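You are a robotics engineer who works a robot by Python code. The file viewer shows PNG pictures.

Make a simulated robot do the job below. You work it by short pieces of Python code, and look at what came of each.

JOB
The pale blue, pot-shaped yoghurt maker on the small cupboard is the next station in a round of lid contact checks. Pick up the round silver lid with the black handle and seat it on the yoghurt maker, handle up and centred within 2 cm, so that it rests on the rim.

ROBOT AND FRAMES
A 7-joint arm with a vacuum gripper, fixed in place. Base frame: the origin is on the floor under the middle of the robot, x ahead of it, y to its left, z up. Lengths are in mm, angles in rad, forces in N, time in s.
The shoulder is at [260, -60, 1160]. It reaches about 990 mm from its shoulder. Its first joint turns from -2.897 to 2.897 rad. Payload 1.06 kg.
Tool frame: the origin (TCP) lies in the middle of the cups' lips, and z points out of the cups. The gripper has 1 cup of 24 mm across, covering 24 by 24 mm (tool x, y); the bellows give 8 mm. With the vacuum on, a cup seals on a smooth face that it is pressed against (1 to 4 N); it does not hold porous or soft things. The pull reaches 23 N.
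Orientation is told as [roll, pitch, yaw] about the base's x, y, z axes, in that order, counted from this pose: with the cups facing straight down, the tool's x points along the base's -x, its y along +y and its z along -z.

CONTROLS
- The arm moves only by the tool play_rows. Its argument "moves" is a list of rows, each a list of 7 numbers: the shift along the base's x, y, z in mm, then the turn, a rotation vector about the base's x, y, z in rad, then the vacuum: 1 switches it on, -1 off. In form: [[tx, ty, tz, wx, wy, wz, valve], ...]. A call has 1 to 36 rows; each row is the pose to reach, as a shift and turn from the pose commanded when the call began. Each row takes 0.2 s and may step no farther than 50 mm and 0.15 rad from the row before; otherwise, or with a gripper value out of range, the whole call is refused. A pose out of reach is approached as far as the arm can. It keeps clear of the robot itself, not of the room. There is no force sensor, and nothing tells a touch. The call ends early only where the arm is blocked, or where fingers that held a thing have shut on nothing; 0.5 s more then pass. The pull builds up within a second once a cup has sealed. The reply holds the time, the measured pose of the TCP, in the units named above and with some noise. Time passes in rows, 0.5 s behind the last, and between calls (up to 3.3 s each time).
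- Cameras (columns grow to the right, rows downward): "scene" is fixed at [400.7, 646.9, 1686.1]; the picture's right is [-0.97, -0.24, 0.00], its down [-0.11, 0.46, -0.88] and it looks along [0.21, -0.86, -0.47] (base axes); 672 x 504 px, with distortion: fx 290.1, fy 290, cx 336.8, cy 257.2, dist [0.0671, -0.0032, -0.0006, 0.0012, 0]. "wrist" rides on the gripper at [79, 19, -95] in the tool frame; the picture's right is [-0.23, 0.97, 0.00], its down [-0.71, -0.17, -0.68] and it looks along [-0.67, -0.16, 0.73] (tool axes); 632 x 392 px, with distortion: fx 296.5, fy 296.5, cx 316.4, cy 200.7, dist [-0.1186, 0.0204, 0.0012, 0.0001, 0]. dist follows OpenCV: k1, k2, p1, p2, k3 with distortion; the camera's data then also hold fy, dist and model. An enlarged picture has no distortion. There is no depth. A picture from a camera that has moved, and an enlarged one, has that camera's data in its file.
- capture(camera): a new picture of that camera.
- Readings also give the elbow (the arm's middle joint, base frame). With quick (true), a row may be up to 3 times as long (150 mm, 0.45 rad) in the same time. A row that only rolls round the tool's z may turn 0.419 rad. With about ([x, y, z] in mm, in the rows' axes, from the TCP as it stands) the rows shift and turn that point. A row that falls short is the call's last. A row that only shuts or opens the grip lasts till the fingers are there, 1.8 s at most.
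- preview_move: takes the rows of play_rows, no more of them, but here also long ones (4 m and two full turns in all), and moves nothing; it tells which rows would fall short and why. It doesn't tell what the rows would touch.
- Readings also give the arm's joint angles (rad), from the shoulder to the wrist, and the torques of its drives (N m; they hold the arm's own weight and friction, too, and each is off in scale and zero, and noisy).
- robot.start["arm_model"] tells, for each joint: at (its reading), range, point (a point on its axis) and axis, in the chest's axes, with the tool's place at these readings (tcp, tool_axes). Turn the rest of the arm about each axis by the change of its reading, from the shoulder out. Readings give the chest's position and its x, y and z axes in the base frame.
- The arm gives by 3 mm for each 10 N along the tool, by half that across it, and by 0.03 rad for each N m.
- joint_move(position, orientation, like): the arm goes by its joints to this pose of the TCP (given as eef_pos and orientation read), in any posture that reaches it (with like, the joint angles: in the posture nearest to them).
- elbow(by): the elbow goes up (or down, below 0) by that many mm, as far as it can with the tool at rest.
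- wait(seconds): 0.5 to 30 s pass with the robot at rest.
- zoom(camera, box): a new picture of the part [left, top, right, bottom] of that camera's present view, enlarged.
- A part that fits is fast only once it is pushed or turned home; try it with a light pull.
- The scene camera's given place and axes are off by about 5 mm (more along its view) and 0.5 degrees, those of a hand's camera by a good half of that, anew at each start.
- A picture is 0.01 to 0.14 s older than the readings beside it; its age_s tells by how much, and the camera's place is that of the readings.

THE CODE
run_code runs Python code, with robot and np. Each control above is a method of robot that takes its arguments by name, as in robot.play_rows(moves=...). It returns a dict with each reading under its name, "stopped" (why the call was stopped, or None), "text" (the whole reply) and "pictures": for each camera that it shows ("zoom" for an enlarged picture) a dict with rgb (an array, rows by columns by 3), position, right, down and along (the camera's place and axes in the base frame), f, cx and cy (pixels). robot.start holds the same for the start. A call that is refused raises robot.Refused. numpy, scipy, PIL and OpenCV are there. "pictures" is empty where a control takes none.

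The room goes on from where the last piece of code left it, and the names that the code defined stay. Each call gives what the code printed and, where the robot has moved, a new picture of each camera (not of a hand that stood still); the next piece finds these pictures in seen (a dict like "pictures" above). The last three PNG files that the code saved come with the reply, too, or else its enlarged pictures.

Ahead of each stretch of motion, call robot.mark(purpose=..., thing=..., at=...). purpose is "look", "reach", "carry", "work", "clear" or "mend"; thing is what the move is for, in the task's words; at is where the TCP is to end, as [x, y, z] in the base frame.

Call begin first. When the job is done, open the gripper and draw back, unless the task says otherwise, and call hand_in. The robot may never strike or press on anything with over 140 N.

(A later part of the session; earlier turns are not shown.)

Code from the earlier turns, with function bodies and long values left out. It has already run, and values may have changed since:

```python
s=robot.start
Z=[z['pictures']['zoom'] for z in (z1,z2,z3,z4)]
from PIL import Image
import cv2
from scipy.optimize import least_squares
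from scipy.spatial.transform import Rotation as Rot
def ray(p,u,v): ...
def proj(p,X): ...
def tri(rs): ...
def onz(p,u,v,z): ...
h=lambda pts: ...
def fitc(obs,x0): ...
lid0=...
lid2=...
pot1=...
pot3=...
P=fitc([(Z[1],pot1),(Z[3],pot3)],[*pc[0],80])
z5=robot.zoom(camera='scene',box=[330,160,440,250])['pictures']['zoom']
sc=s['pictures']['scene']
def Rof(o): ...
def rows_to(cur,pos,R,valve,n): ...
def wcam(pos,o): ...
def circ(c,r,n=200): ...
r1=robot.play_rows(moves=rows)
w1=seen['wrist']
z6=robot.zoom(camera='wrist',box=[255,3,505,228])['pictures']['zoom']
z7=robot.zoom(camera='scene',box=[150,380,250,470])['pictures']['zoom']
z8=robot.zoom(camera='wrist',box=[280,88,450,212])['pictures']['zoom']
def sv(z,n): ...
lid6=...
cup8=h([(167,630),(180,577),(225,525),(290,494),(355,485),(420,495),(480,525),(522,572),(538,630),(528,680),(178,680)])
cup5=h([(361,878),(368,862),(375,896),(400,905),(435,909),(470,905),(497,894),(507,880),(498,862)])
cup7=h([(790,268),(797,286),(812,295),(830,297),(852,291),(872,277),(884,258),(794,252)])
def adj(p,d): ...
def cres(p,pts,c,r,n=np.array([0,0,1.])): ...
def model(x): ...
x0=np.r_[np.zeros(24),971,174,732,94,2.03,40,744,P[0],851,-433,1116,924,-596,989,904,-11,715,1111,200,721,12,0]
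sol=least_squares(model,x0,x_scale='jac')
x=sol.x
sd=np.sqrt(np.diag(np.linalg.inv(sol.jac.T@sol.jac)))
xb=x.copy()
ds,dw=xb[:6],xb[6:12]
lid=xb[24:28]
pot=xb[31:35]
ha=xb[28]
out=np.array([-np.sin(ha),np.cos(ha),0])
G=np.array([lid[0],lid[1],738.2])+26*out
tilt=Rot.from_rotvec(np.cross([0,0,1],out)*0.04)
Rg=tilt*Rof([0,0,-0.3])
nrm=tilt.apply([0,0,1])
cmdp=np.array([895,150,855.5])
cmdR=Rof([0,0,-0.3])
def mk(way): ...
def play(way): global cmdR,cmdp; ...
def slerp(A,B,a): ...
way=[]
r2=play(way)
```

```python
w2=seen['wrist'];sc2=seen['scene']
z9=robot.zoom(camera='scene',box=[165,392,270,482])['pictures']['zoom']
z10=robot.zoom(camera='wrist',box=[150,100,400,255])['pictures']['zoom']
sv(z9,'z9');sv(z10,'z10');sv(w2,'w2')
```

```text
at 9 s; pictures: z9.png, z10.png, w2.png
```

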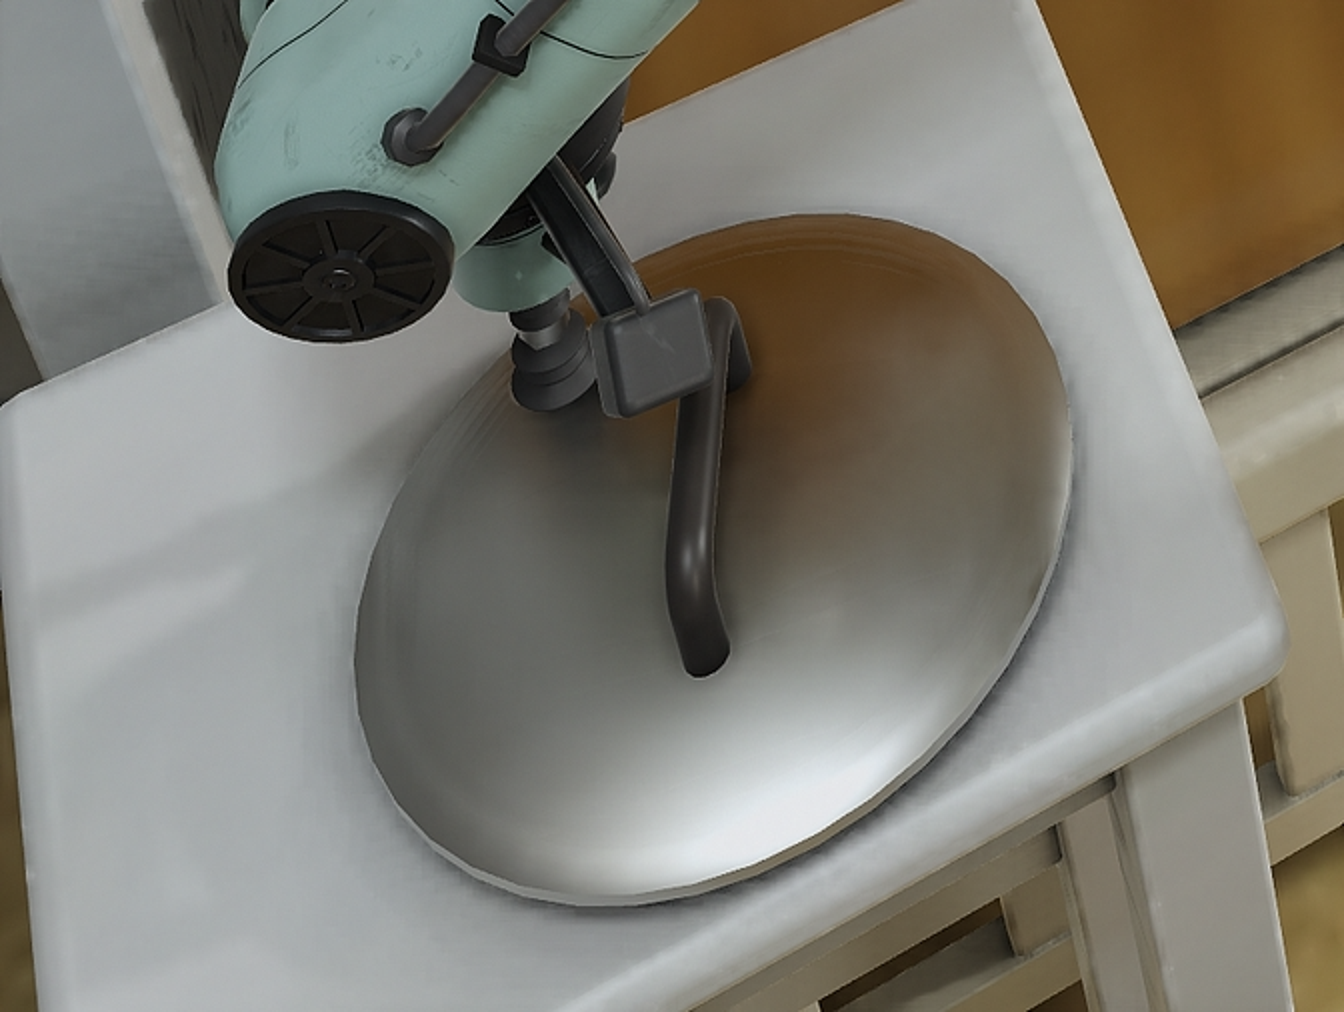

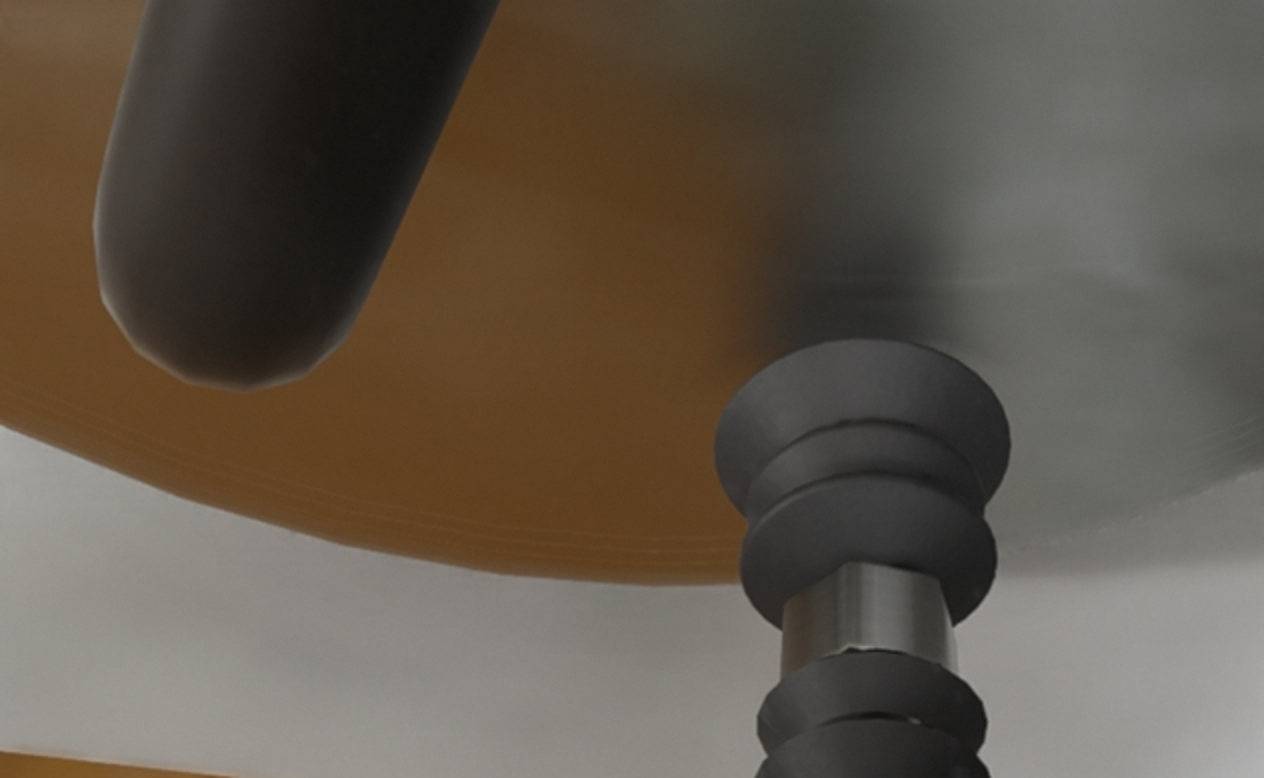

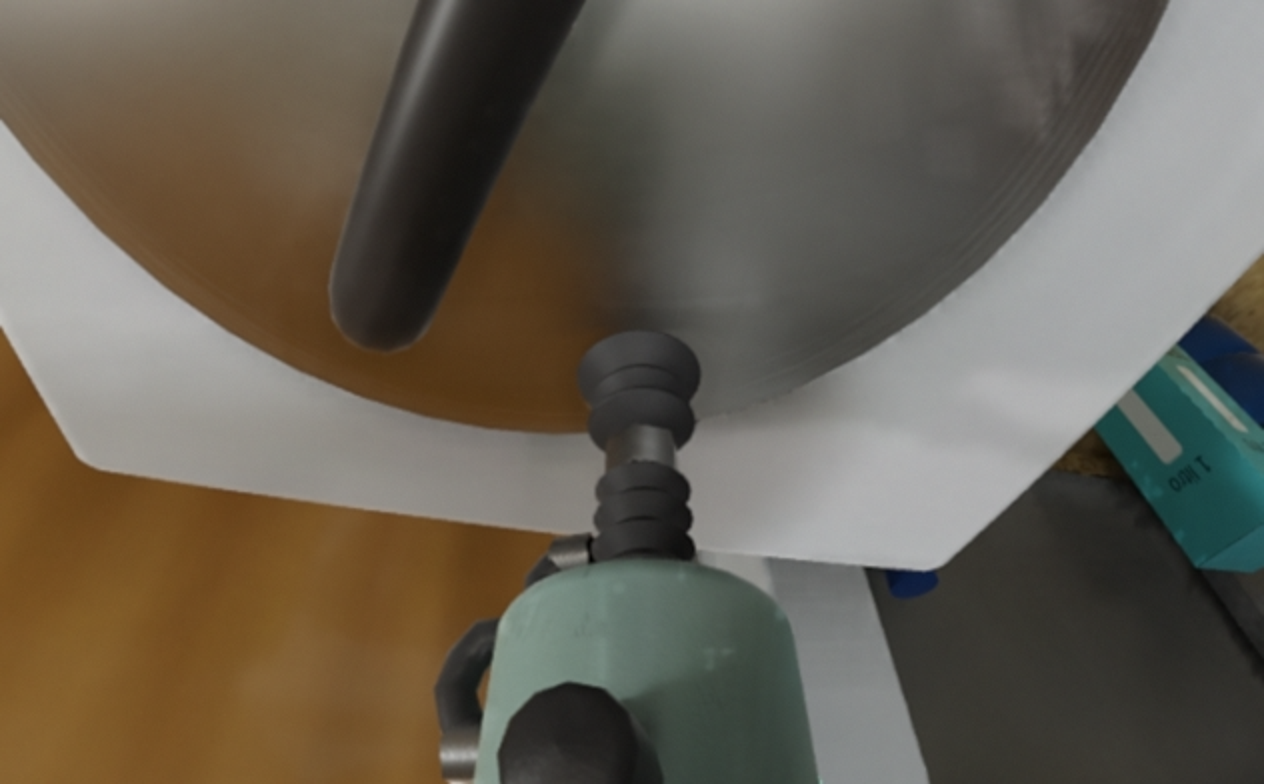

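```python
lid9=h([(354,660),(359,605),(374,550),(398,492),(432,437),(475,383),(660,251),(730,225),(800,214),(850,214),(920,228),(980,258),(1028,305),(1058,362),(1071,430),(1066,505),(1040,585),(1000,655),(950,722),(885,785),(810,836),(720,876),(640,893),(570,893),(500,877),(440,845),(395,797),(366,735)])
lidw2=h([(2,123),(60,190),(120,248),(200,311),(300,371),(400,408),(480,427),(560,433),(800,386),(860,355),(930,308),(1000,241),(1060,175),(1110,108),(1150,42)])
lid10=h([(2,426),(100,466),(180,497),(260,521),(340,545),(420,561),(500,574),(580,581),(660,585),(730,584)])
cup10=h([(714,445),(724,405),(760,368),(810,345),(865,337),(920,345),(970,372),(1002,408),(1011,445),(1003,480),(724,484)])
S=lambda p:adj(p,ds);W=lambda p:adj(p,dw)
RL=lid[3]
def nvec(a,b):
    n=np.array([a,b,1.]);return n/np.linalg.norm(n)
for nm,obs in [('scene',[(S(z9),lid9)]),('wrist',[(W(w2),lidw2),(W(z10),lid10)]),('both',[(S(z9),lid9),(W(w2),lidw2),(W(z10),lid10)])]:
    q=least_squares(lambda y:np.concatenate([cres(p,t,y[:3],RL) for p,t in obs]),[885,165,730]);print(nm,q.x,np.sqrt(np.mean(q.fun**2)))
q=least_squares(lambda y:np.concatenate([cres(p,t,y[:3],RL,nvec(*y[3:])) for p,t in obs]),[885,165,730,0,0]);print('tilt',q.x,np.sqrt(np.mean(q.fun**2)))
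print([onz(S(z9),*h([uv])[0],737.3) for uv in [(706,657),(731,375)]])
q=least_squares(lambda y:cres(W(z10),cup10,y,12.33,Rof(r2['orientation']).apply([0,0,1])),r2['eef_pos']);print('cup',q.x,q.x-r2['eef_pos'])
q=least_squares(lambda y:cres(W(z8),cup8,y,12.33),r1['eef_pos']);print('cup free',q.x-r1['eef_pos'])
a=np.hstack([w1['rgb'][150:300,270:370],w2['rgb'][150:300,270:370]])
Image.fromarray(a).resize((1200,900),Image.BICUBIC).save('/tmp/cmp.png')
c=robot.capture(camera='wrist');print(c['text'])
```

```text
scene [876.4571 178.9994 730.2833] 0.44289554473902304
wrist [876.7065 179.2902 730.537 ] 0.6896775540725244
both [876.3958 179.2598 730.6767] 0.6251450885410378
tilt [876.3313 179.1649 730.62    -0.0025  -0.0015] 0.5970685103928359
[array([857.2589, 215.1737, 737.3   ]), array([894.8218, 143.9073, 737.3   ])]
cup [944.2308 155.0198 738.0352] [0.0308 0.4198 0.8352]
cup free [-0.018   0.0102  0.2323]
taken
at 9 s; pictures: cmp.png
```

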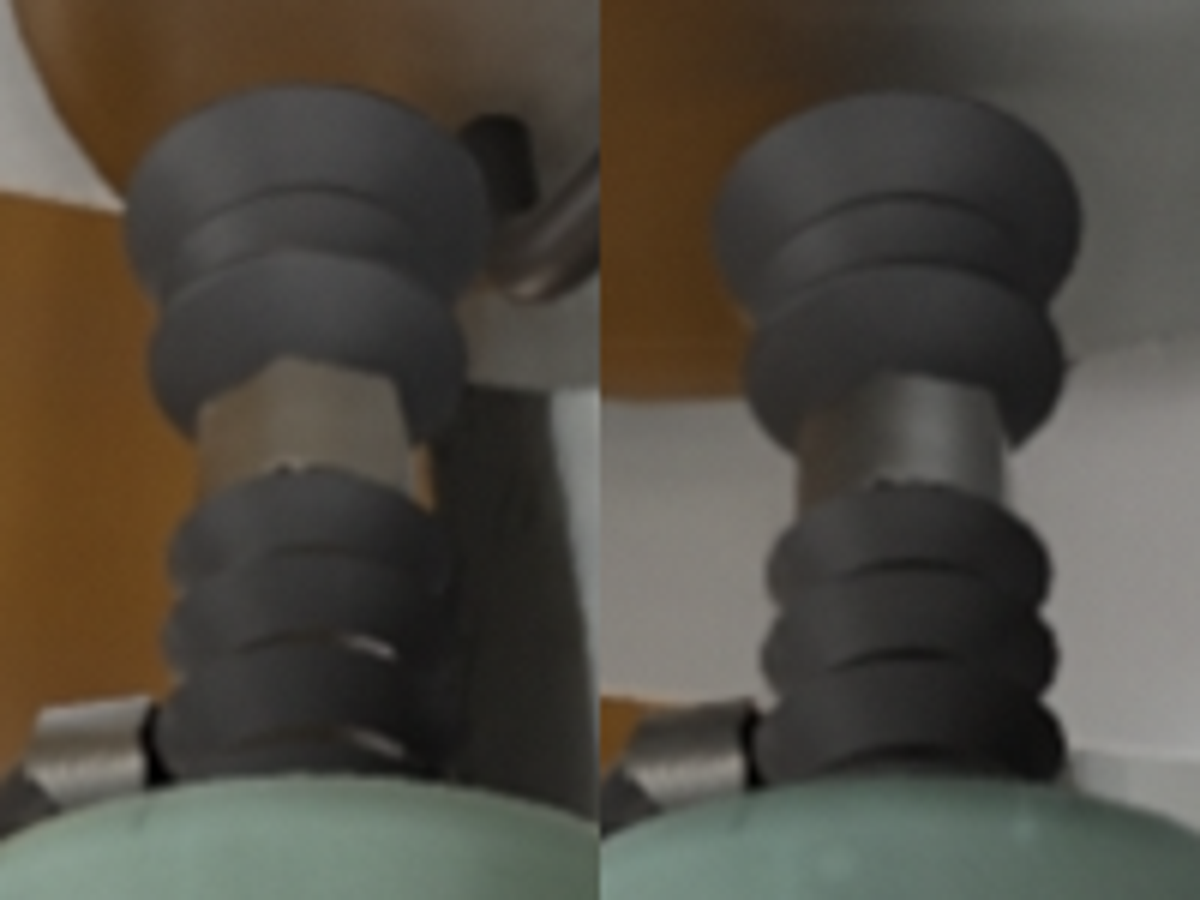

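```python
lc=np.array([876.4,179.2,730.6])
e=np.array([857.26-894.82,215.17-143.91,0]);e/=np.linalg.norm(e);out=np.array([-e[1],e[0],0])
G=np.array([lc[0],lc[1],738.8])+26*out
tilt=Rot.from_rotvec(np.cross([0,0,1],out)*0.025);Rg=tilt*Rof([0,0,-0.3])
p0=cmdp.copy();way=[]
for a,z in [(0,736.5),(0,738),(0,740),(0,748),(.04,770),(.2,792),(.5,803),(.82,802),(.98,790),(1,770),(1,753),(1,743),(1,738),(1,735.5)]:
    p=p0+(G-p0)*a;p[2]=z;way.append((p,slerp(cmdR,Rg,a),-1))
robot.mark(purpose='mend',thing='round silver lid with the black handle',at=way[-1][0].round(1).tolist())
r3=play(way)
```

```text
t: 11.7
eef_pos: [852.7, 167.4, 737.1]
orientation: [0.023, -0.019, -0.299]
joint angles: [-0.483, 1.297, -0.017, 1.319, 0.038, 0.497, 0.745]
joint torques: [-0.56, -27.98, -0.59, -5.97, -0.4, 0.05, 0.03]
elbow: [622.6, 131.6, 1234.8]
joints allow a turn about the tool's z of: [2.793, -4.538]
chest position: [260.9, 1.0, 1159.1]
chest axes: [[1.0, 0.0, -0.0012], [0.0, 1.0, -0.0003], [0.0012, 0.0003, 1.0]]
at 12 s; pictures: scene, wrist
```

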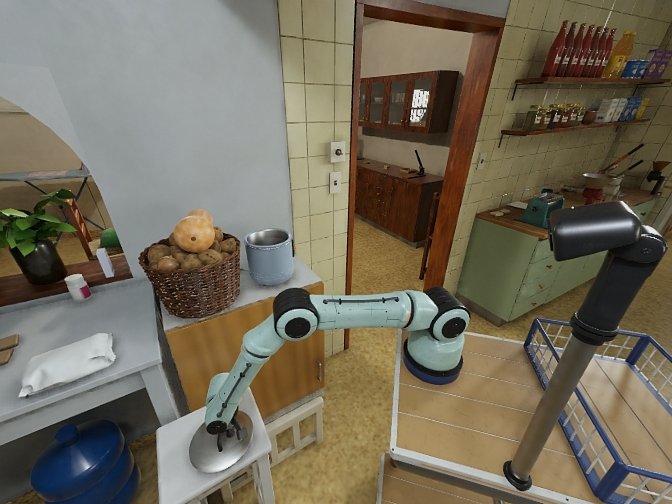

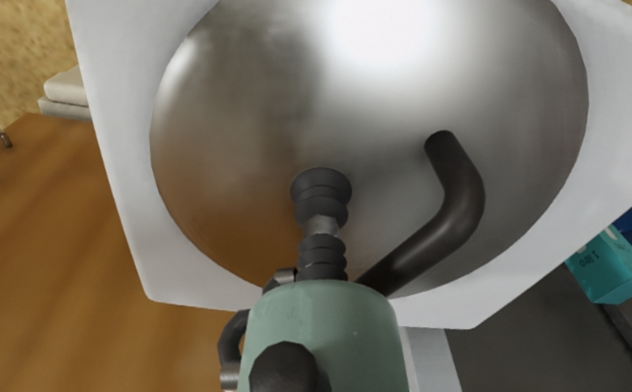

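```python
w3=seen['wrist']
from scipy.ndimage import map_coordinates,gaussian_filter
def edgepts(p,rgb,c,r,n=np.array([0,0,1.]),span=4,mask=None,thr=6,N=120):
    a=np.cross(n,[0,1,0]);a/=np.linalg.norm(a);b=np.cross(n,a)
    g=gaussian_filter(rgb.astype(float),(0.7,0.7,0));o=[]
    for t in np.linspace(0,2*np.pi,N,endpoint=False):
        P0,P1=proj(p,np.array([c+r*(a*np.cos(u)+b*np.sin(u)) for u in(t,t+.01)]))
        if not(span+2<P0[0]<rgb.shape[1]-span-2 and span+2<P0[1]<rgb.shape[0]-span-2):continue
        if mask and mask(*P0):continue
        T=(P1-P0)/np.linalg.norm(P1-P0);Nn=np.array([T[1],-T[0]]);ss=np.arange(-span,span+.01,.25)
        Q=P0+ss[:,None]*Nn
        pr=np.stack([map_coordinates(g[...,k],[Q[:,1],Q[:,0]],order=1) for k in range(3)],1)
        d=gaussian_filter(np.linalg.norm(np.gradient(pr,.25,axis=0),axis=1),2);i=np.argmax(d)
        if d[i]>thr and 0<i<len(ss)-1:o.append(Q[i])
    return o
gm=lambda u,v:(265<u<400 and v>255)
pts=edgepts(W(w3),w3['rgb'],lc,RL,mask=gm,span=6)
q=least_squares(lambda y:cres(W(w3),pts,y,RL),lc,loss='soft_l1');print(len(pts),q.x,np.sqrt(np.mean(q.fun**2)))
lc3=q.x
z11=robot.zoom(camera='wrist',box=[250,115,500,270])['pictures']['zoom']
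a=np.hstack([w1['rgb'][150:300,270:370],w3['rgb'][150:300,270:370]])
Image.fromarray(a).resize((1200,900),Image.BICUBIC).save('/tmp/cmp.png');sv(z11,'z11')
z12=robot.zoom(camera='scene',box=[225,212,315,297])['pictures']['zoom']
print(np.abs(z12['rgb'][80:230,170:470].astype(float)-Z[1]['rgb'][80:230,170:470]).mean())
```

```text
78 [876.6438 178.8041 730.1117] 0.9347049543858308
1.938948148148148
at 12 s; pictures: cmp.png, z11.png
```

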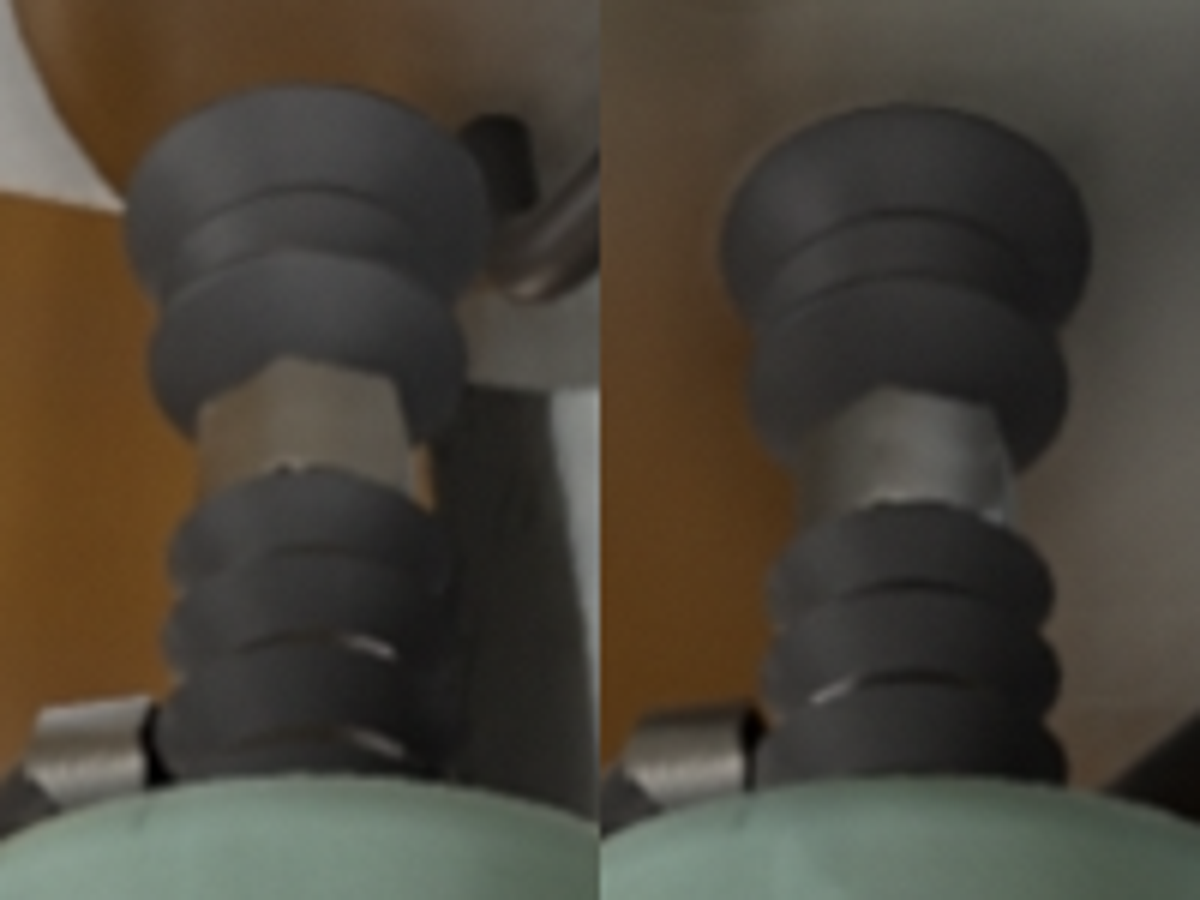

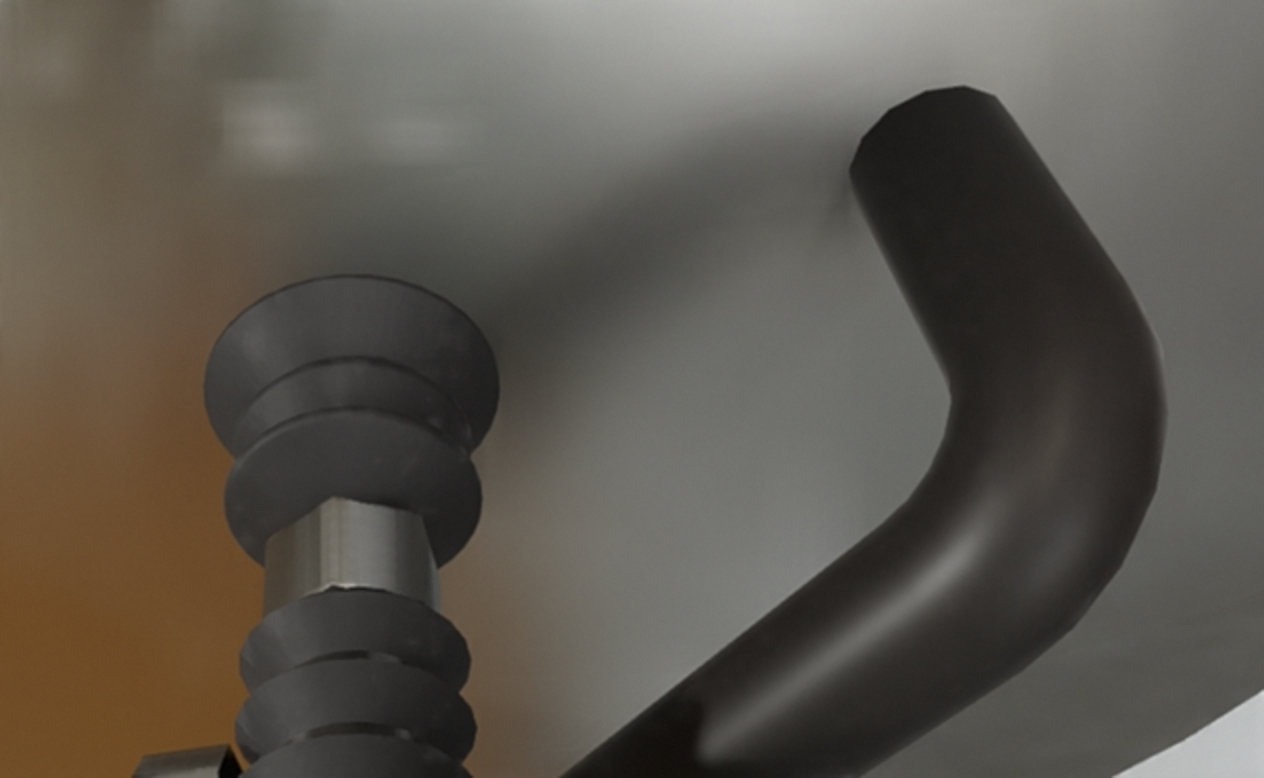

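```python
p0=cmdp.copy();way=[]
for z in [735,734.7,734.7,734.7,734.7,735.5,738,743,752,765,780,792,798]:
    p=p0.copy();p[2]=z
    if z>750:p+=np.array([-.25,-.25,0])*(z-750)
    way.append((p,cmdR,1))
robot.mark(purpose='carry',thing='round silver lid with the black handle',at=way[-1][0].round(1).tolist())
r4=play(way)
```

```text
t: 15.3
eef_pos: [841.0, 153.8, 798.6]
orientation: [0.02, -0.018, -0.3]
joint angles: [-0.482, 1.147, -0.03, 1.464, 0.059, 0.504, 0.717]
joint torques: [-0.1, -15.04, 0.33, -1.83, 0.21, -0.04, 0.0]
elbow: [608.5, 119.4, 1292.1]
joints allow a turn about the tool's z of: [2.793, -4.538]
chest position: [260.5, 0.8, 1159.2]
chest axes: [[1.0, 0.0, -0.0009], [0.0, 1.0, -0.0002], [0.0009, 0.0002, 1.0]]
at 15 s; pictures: scene, wrist
```

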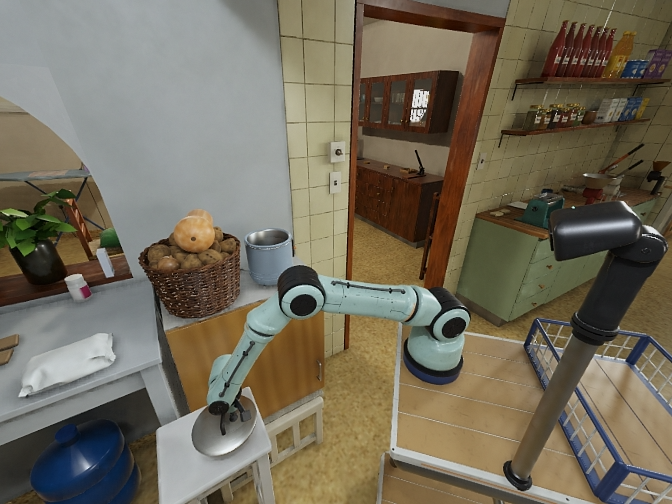

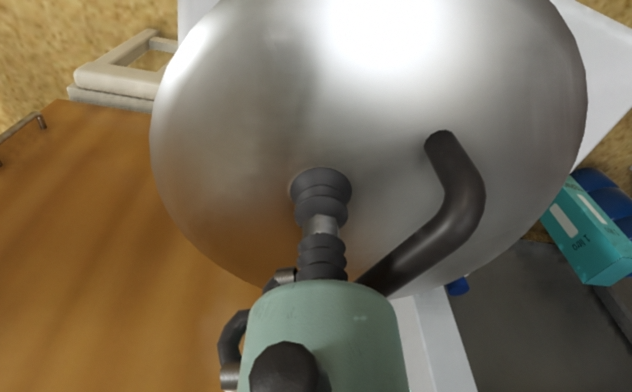

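```python
w4=seen['wrist']
off=lc3-np.array(r3['eef_pos']);print(off)
im=cv2.resize(w4['rgb'],None,fx=2,fy=2).copy()
o=cmdR.as_euler('xyz')
for pos,col in [([840,-140,1275],(255,0,0)),([850,-100,1265],(0,255,0)),([870,-170,1270],(0,0,255))]:
    C=proj(W(wcam(pos,o)),circ(pot[:3],pot[3]))
    cv2.polylines(im,[(C*2).astype(np.int32)],True,col,2)
Image.fromarray(im).save('/tmp/plan.png')
for z in (1270,1250,1205):
    print(robot.preview_move(moves=mk([(np.array([850,-100,1265]),cmdR,1),(np.array([pot[0]-off[0],pot[1]-off[1],z]),cmdR,1)]))['text'])
```

```text
[23.9438 11.4041 -6.9883]
every row is in reach
every row is in reach
every row is in reach
at 15 s; pictures: scene, wrist, plan.png
```

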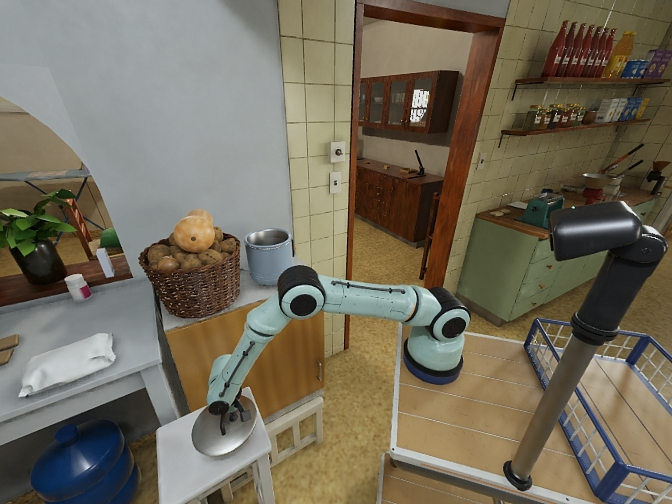

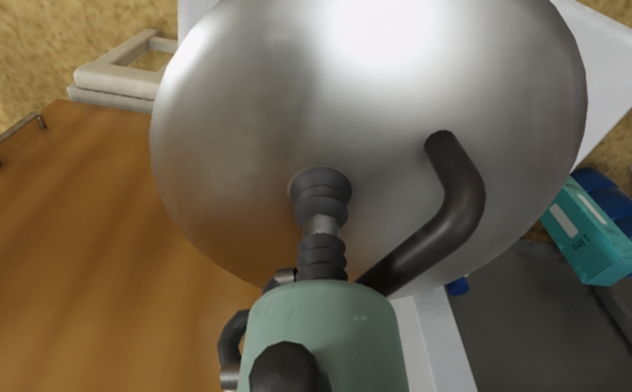

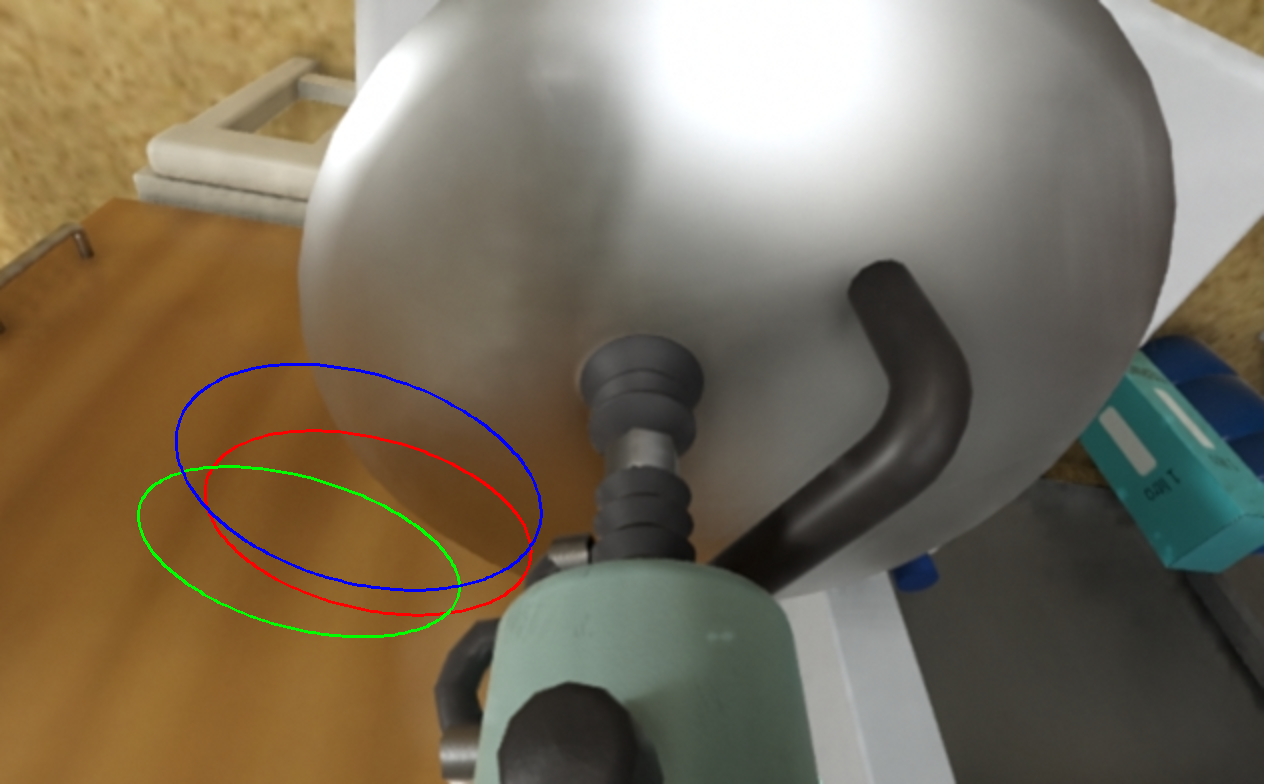

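```python
bo=[(S(sc),[(140,257),(150,267),(170,272),(190,271),(215,264),(235,253),(239,243)]),(S(Z[1]),h([(20,620),(150,550),(250,470),(305,380),(270,315),(180,265)])),(W(Z[3]),h([(905,670),(960,612),(1060,577),(1180,557),(893,720)]))]
q=least_squares(lambda y:np.concatenate([cres(p,t,y[:3],y[3])/p['f']*1000 for p,t in bo]),[1130,-170,1190,150]);B=q.x;print(B,np.sqrt(np.mean(q.fun**2)))
def bez(P,n,acc=0.25):
    P=np.array(P,float);t=np.linspace(0,1,500)[:,None]
    C=(1-t)**3*P[0]+3*t*(1-t)**2*P[1]+3*t*t*(1-t)*P[2]+t**3*P[3]
    sl=np.r_[0,np.cumsum(np.linalg.norm(np.diff(C,axis=0),axis=1))]
    u=(np.arange(n)+.5)/n;v=np.sin(np.minimum(1,np.minimum(u,1-u)/acc)*np.pi/2);d=np.cumsum(v)/v.sum()*sl[-1]
    return np.stack([np.interp(d,sl,C[:,k]) for k in range(3)],1)
path=bez([cmdp,[815,120,1030],[795,30,1245],[835,-120,1262]],24)
for p in path:
    c=p+off;print(p.round(),'cupboard',round(-0.696*(c[0]-716)+0.718*(c[1]+390)-94),'basket',round(np.linalg.norm(c[:2]-B[:2])-B[3]-94),'table',round(np.linalg.norm(c[:2]-[1084,136])-94))
```

```text
[1114.6287 -145.597  1211.1665  154.8356] 3.3482179321044727
[841. 155. 802.] cupboard 201 basket 150 table 127
[840. 153. 813.] cupboard 201 basket 150 table 128
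[838. 150. 830.] cupboard 200 basket 149 table 130
[835. 146. 853.] cupboard 199 basket 147 table 132
[832. 140. 879.] cupboard 197 basket 145 table 134
[829. 134. 908.] cupboard 195 basket 142 table 137
[827. 127. 936.] cupboard 192 basket 139 table 140
[824. 119. 964.] cupboard 188 basket 135 table 142
[821. 110. 992.] cupboard 183 basket 131 table 145
[ 819.  101. 1020.] cupboard 178 basket 126 table 148
[ 817.   90. 1047.] cupboard 172 basket 120 table 152
[ 815.   79. 1074.] cupboard 165 basket 114 table 155
[ 814.   66. 1100.] cupboard 157 basket 107 table 159
[ 813.   52. 1126.] cupboard 148 basket 99 table 164
[ 812.   37. 1151.] cupboard 137 basket 90 table 169
[ 813.   19. 1175.] cupboard 124 basket 80 table 175
[ 814.    0. 1197.] cupboard 110 basket 70 table 182
[ 816.  -21. 1217.] cupboard 93 basket 58 table 190
[ 819.  -44. 1234.] cupboard 74 basket 46 table 200
[ 823.  -67. 1247.] cupboard 55 basket 34 table 211
[ 827.  -89. 1255.] cupboard 36 basket 23 table 222
[ 831. -106. 1260.] cupboard 21 basket 16 table 231
[ 834. -116. 1262.] cupboard 12 basket 11 table 236
[ 835. -120. 1262.] cupboard 9 basket 10 table 238
at 15 s; pictures: none, as the robot has not moved
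```

```python
path=bez([cmdp,[812,120,1030],[790,30,1250],[822,-120,1268]],24)
robot.mark(purpose='carry',thing='round silver lid with the black handle',at=[822,-120,1268])
r5=play([(p,cmdR,1) for p in path])
```

```text
t: 20.5
eef_pos: [822.3, -119.3, 1268.3]
orientation: [0.02, -0.018, -0.3]
joint angles: [-0.103, 0.394, -0.129, 1.443, 0.066, 1.283, 0.265]
joint torques: [0.33, -7.65, -0.06, -1.43, 0.52, -0.13, -0.08]
elbow: [454.8, -45.6, 1527.6]
joints allow a turn about the tool's z of: [3.316, -3.491]
chest position: [260.4, 0.4, 1159.2]
chest axes: [[1.0, 0.0, -0.0008], [0.0, 1.0, 0.0001], [0.0008, -0.0001, 1.0]]
at 20 s; pictures: scene, wrist
```

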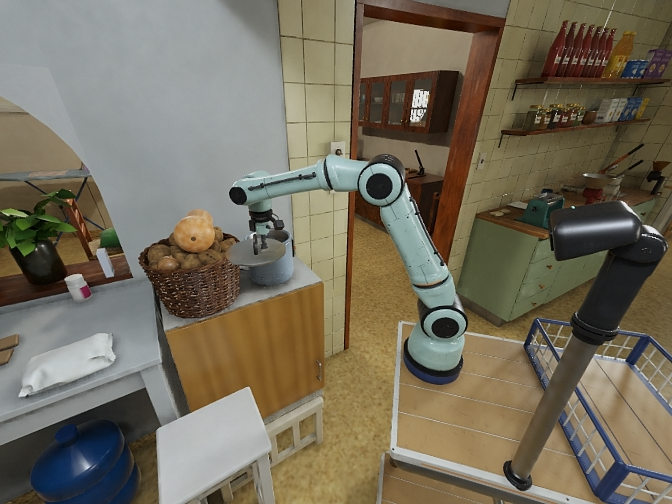

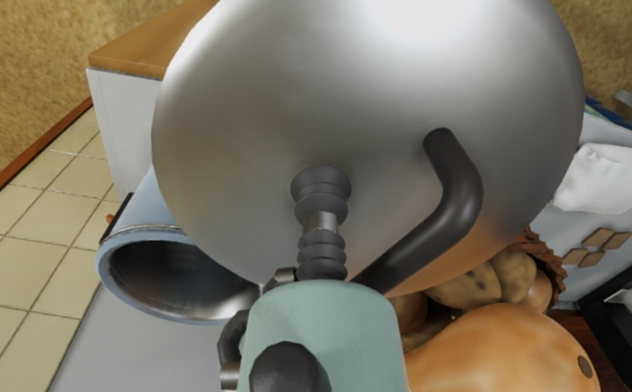

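```python
w5=seen['wrist']
z13=robot.zoom(camera='wrist',box=[85,195,275,335])['pictures']['zoom']
z14=robot.zoom(camera='scene',box=[215,210,310,292])['pictures']['zoom']
def ov(z,p,circs,n):
    im=cv2.resize(z['rgb'],None,fx=2,fy=2,interpolation=cv2.INTER_CUBIC).copy()
    for c,r in circs:
        for q in proj(p,circ(c,r,60)):cv2.circle(im,tuple(int(round(a)) for a in q*2+.5),1,(255,0,0),-1)
    Image.fromarray(im).save(f'/tmp/{n}.png')
ov(z13,W(z13),[(pot[:3],pot[3])],'z13');ov(z14,S(z14),[(pot[:3],pot[3]),(np.array(r5['eef_pos'])+off-[0,0,2],RL)],'z14')
```

```text
at 20 s; pictures: z13.png, z14.png
```

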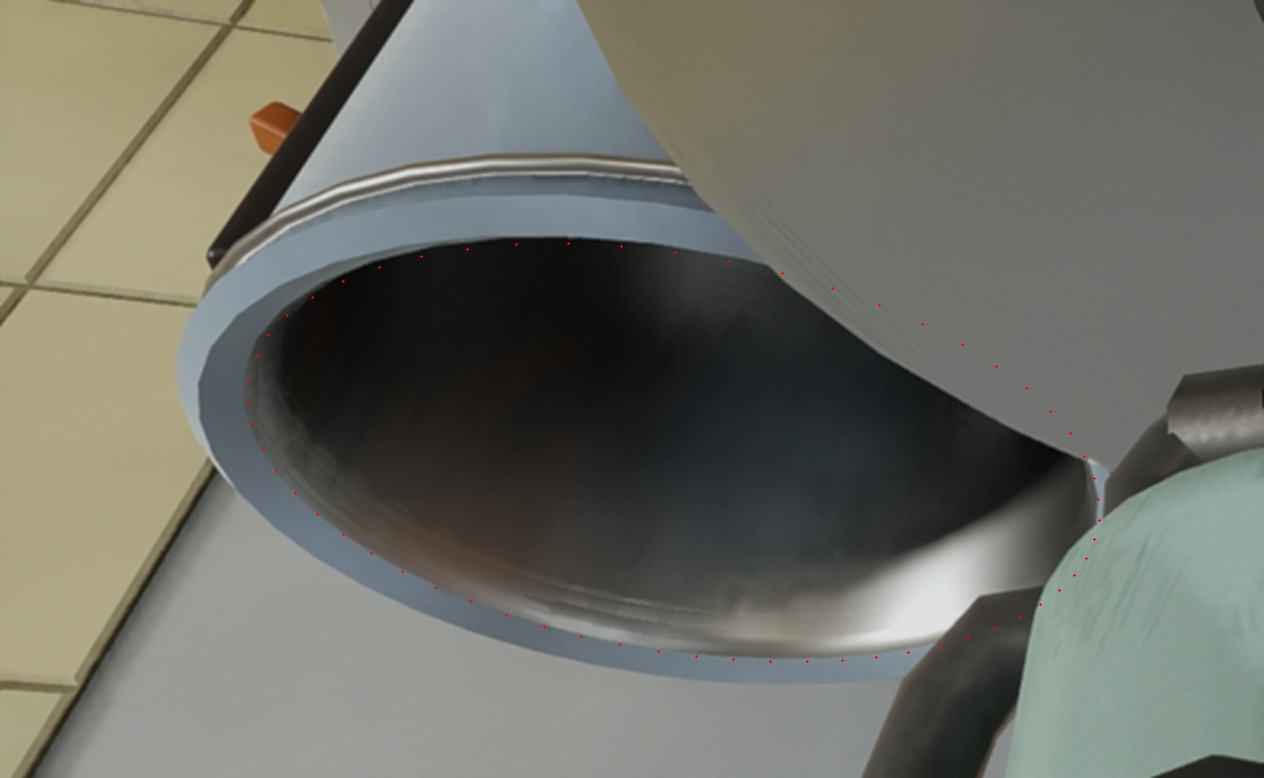

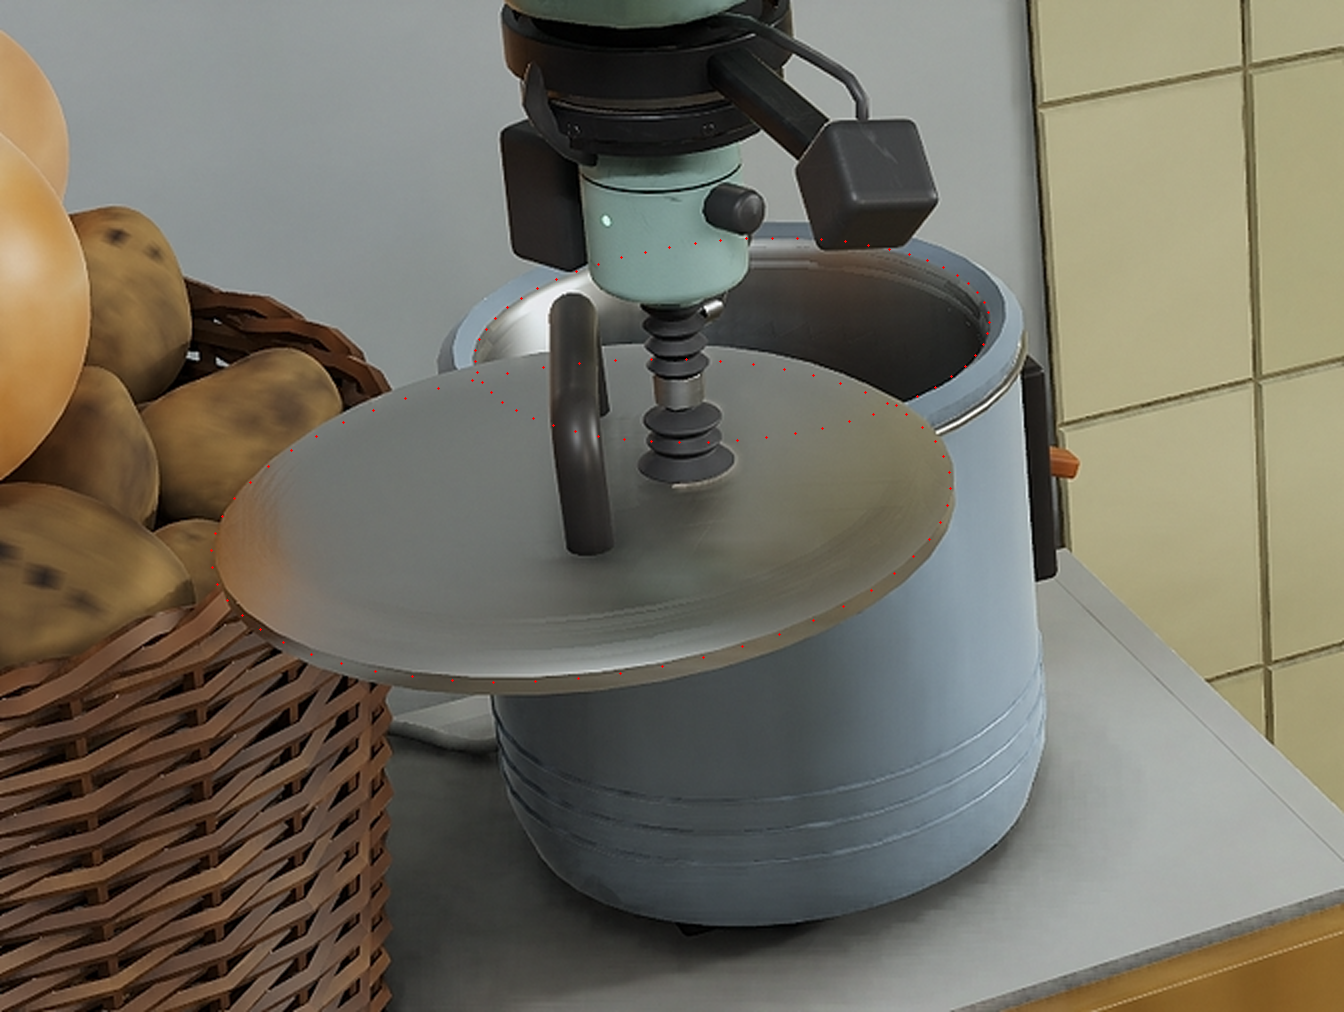

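```python
pot13=h([(244,390),(250,350),(275,316),(320,285),(380,261),(460,243),(550,236),(640,241),(720,255),(255,440),(290,488),(350,538),(420,579),(500,612),(580,635),(670,651),(770,657),(860,654),(920,645),(1088,465),(1097,505)])
cup14=h([(638,467),(644,477),(660,483),(685,484),(710,479),(728,470),(734,458),(728,449),(643,455)])
def model2(x):
    r=[model(x[:49])];ds,dw=x[:6],x[6:12];n5=x[49:55];pot=x[31:35]
    r+=[n5/np.array([.6]*3+[.002]*3),cres(adj(z13,dw+n5),pot13,pot[:3],pot[3]),cres(adj(z14,ds),cup14,np.array(r5['eef_pos'])+[0,0,.5],x[47])/2.5,(proj(adj(z13,dw+n5),x[35:38])-h([(260,124)])).ravel()/3]
    return np.concatenate(r)
sol2=least_squares(model2,np.r_[xb,np.zeros(6)],x_scale='jac');x=sol2.x
sd=np.sqrt(np.diag(np.linalg.inv(sol2.jac.T@sol2.jac)))
for n,a,b in [('scene',0,6),('wrist',6,12),('lid',24,28),('pot',31,35),('n5',49,55)]:print(n,x[a:b],sd[a:b])
ds,dw=x[:6],x[6:12];pot=x[31:35];RL=x[27]
T5=np.array(r5['eef_pos'])
pts=edgepts(W(w5),w5['rgb'],T5+off-[0,0,2],RL,mask=gm,span=5)
lid14=h([(216,560),(222,520),(260,472),(320,434),(380,406),(230,598),(270,630),(340,659),(420,674),(500,679),(600,672),(700,654),(800,621),(880,578),(935,525),(952,480),(938,436),(900,403)])
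q=least_squares(lambda y:np.r_[cres(W(w5),pts,y[:3],RL,nvec(*y[3:]))],[*(T5+off),0,0],loss='soft_l1');print(len(pts),q.x[:3]-T5,q.x[3:],np.sqrt(np.mean(q.fun**2)))
q2=least_squares(lambda y:np.r_[cres(W(w5),pts,y[:3],RL,nvec(*y[3:])),cres(S(z14),lid14,y[:3],RL,nvec(*y[3:]))],[*(T5+off),0,0],loss='soft_l1');print(q2.x[:3]-T5,q2.x[3:],np.sqrt(np.mean(q2.fun**2)))
```

```text
scene [ 2.4431  2.2415 -2.7693  0.0033  0.0055 -0.0085] [1.5905 1.2737 1.8903 0.0014 0.0021 0.0011]
wrist [-1.4917 -0.2848  6.0877  0.0023 -0.0054 -0.002 ] [0.2434 0.4114 1.357  0.0016 0.002  0.0021]
lid [966.4989 167.3113 730.1606  93.915 ] [1.066  0.864  1.4437 0.1905]
pot [ 926.4656 -351.2863 1194.5127   83.8891] [1.2064 1.3242 1.0626 0.2935]
n5 [ 0.0047  0.2432 -0.033  -0.0002  0.0005  0.0002] [0.5293 0.5067 0.5772 0.0015 0.0016 0.0018]
59 [20.5097 12.6544 -7.8574] [-0.0287  0.016 ] 0.5283053992087454
[22.4873 11.8043 -7.4208] [-0.0043  0.0055] 0.9861741420755168
at 20 s; pictures: none, as the robot has not moved
```

```python
off=np.array([23,11.7,-8.]);tgt=np.array([pot[0]-off[0],pot[1]-off[1],1233])
path=bez([cmdp,[845,-230,1277],[tgt[0]-3,tgt[1]+8,1278],tgt],13,acc=0.4)
robot.mark(purpose='carry',thing='round silver lid with the black handle',at=tgt.round(1).tolist())
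r6=play([(p,cmdR,1) for p in path])
z15=robot.zoom(camera='scene',box=[225,195,315,280])['pictures']['zoom']
ov(z15,S(z15),[(pot[:3],pot[3]),(np.array(r6['eef_pos'])+off,RL)],'z15')
```

```text
t: 23.9
eef_pos: [903.7, -364.0, 1234.0]
orientation: [0.02, -0.018, -0.3]
joint angles: [0.325, 0.86, -0.073, 0.724, 0.077, 1.543, -0.073]
joint torques: [-0.35, -13.47, 0.46, -1.36, 0.58, -0.06, -0.03]
elbow: [578.8, -172.3, 1398.1]
joints allow a turn about the tool's z of: [3.142, -3.142]
chest position: [261.0, -0.3, 1159.1]
chest axes: [[1.0, -0.0001, -0.0009], [0.0001, 1.0, 0.0004], [0.0009, -0.0004, 1.0]]
at 24 s; pictures: scene, wrist, z15.png
```

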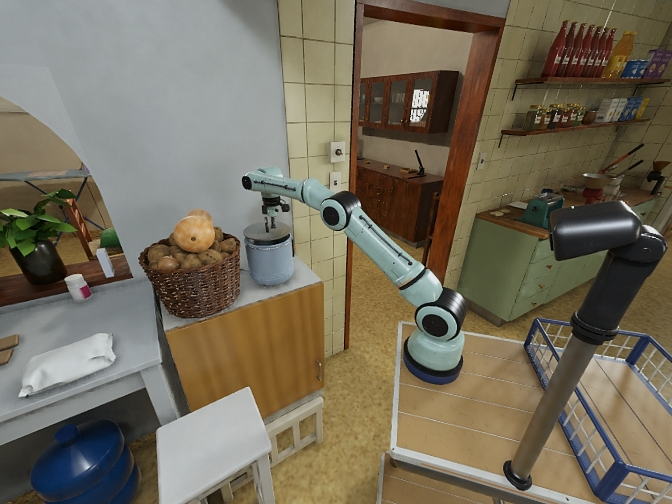

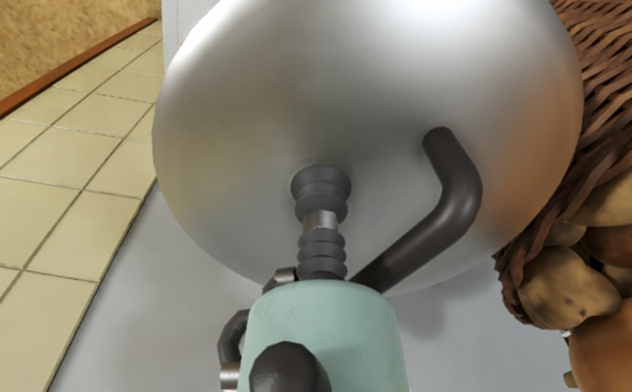

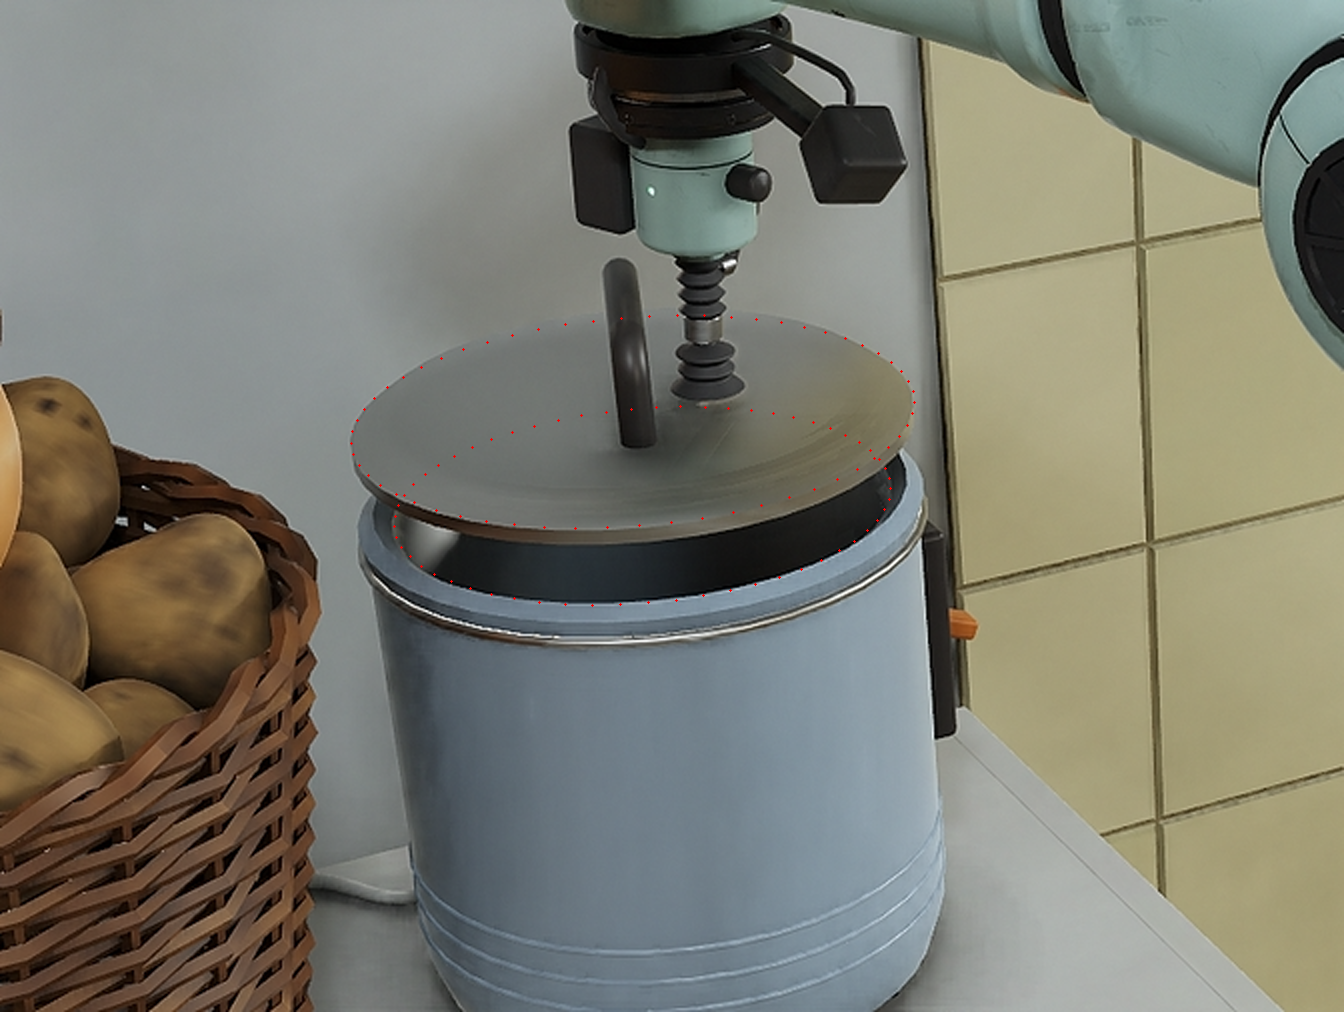

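```python
way=[(np.array([tgt[0],tgt[1]+0.6,z]),cmdR,1) for z in [1229,1222,1216,1211,1207.5,1205,1203.5]]
robot.mark(purpose='carry',thing='round silver lid with the black handle',at=way[-1][0].round(1).tolist())
r7=play(way)
z16=robot.zoom(camera='scene',box=[225,195,315,280])['pictures']['zoom']
ov(z16,S(z16),[(pot[:3]+[0,0,5],RL)],'z16')
```

```text
t: 25.4
eef_pos: [902.8, -363.7, 1208.8]
orientation: [0.025, -0.018, -0.302]
joint angles: [0.318, 0.853, -0.084, 0.806, 0.089, 1.468, -0.079]
joint torques: [-2.7, -5.48, 2.54, 3.65, 1.96, 0.45, -0.15]
elbow: [581.8, -168.5, 1400.4]
joints allow a turn about the tool's z of: [3.316, -3.142]
chest position: [260.7, -0.4, 1159.2]
chest axes: [[1.0, -0.0001, -0.0006], [0.0001, 1.0, 0.0005], [0.0006, -0.0005, 1.0]]
at 25 s; pictures: scene, wrist, z16.png
```

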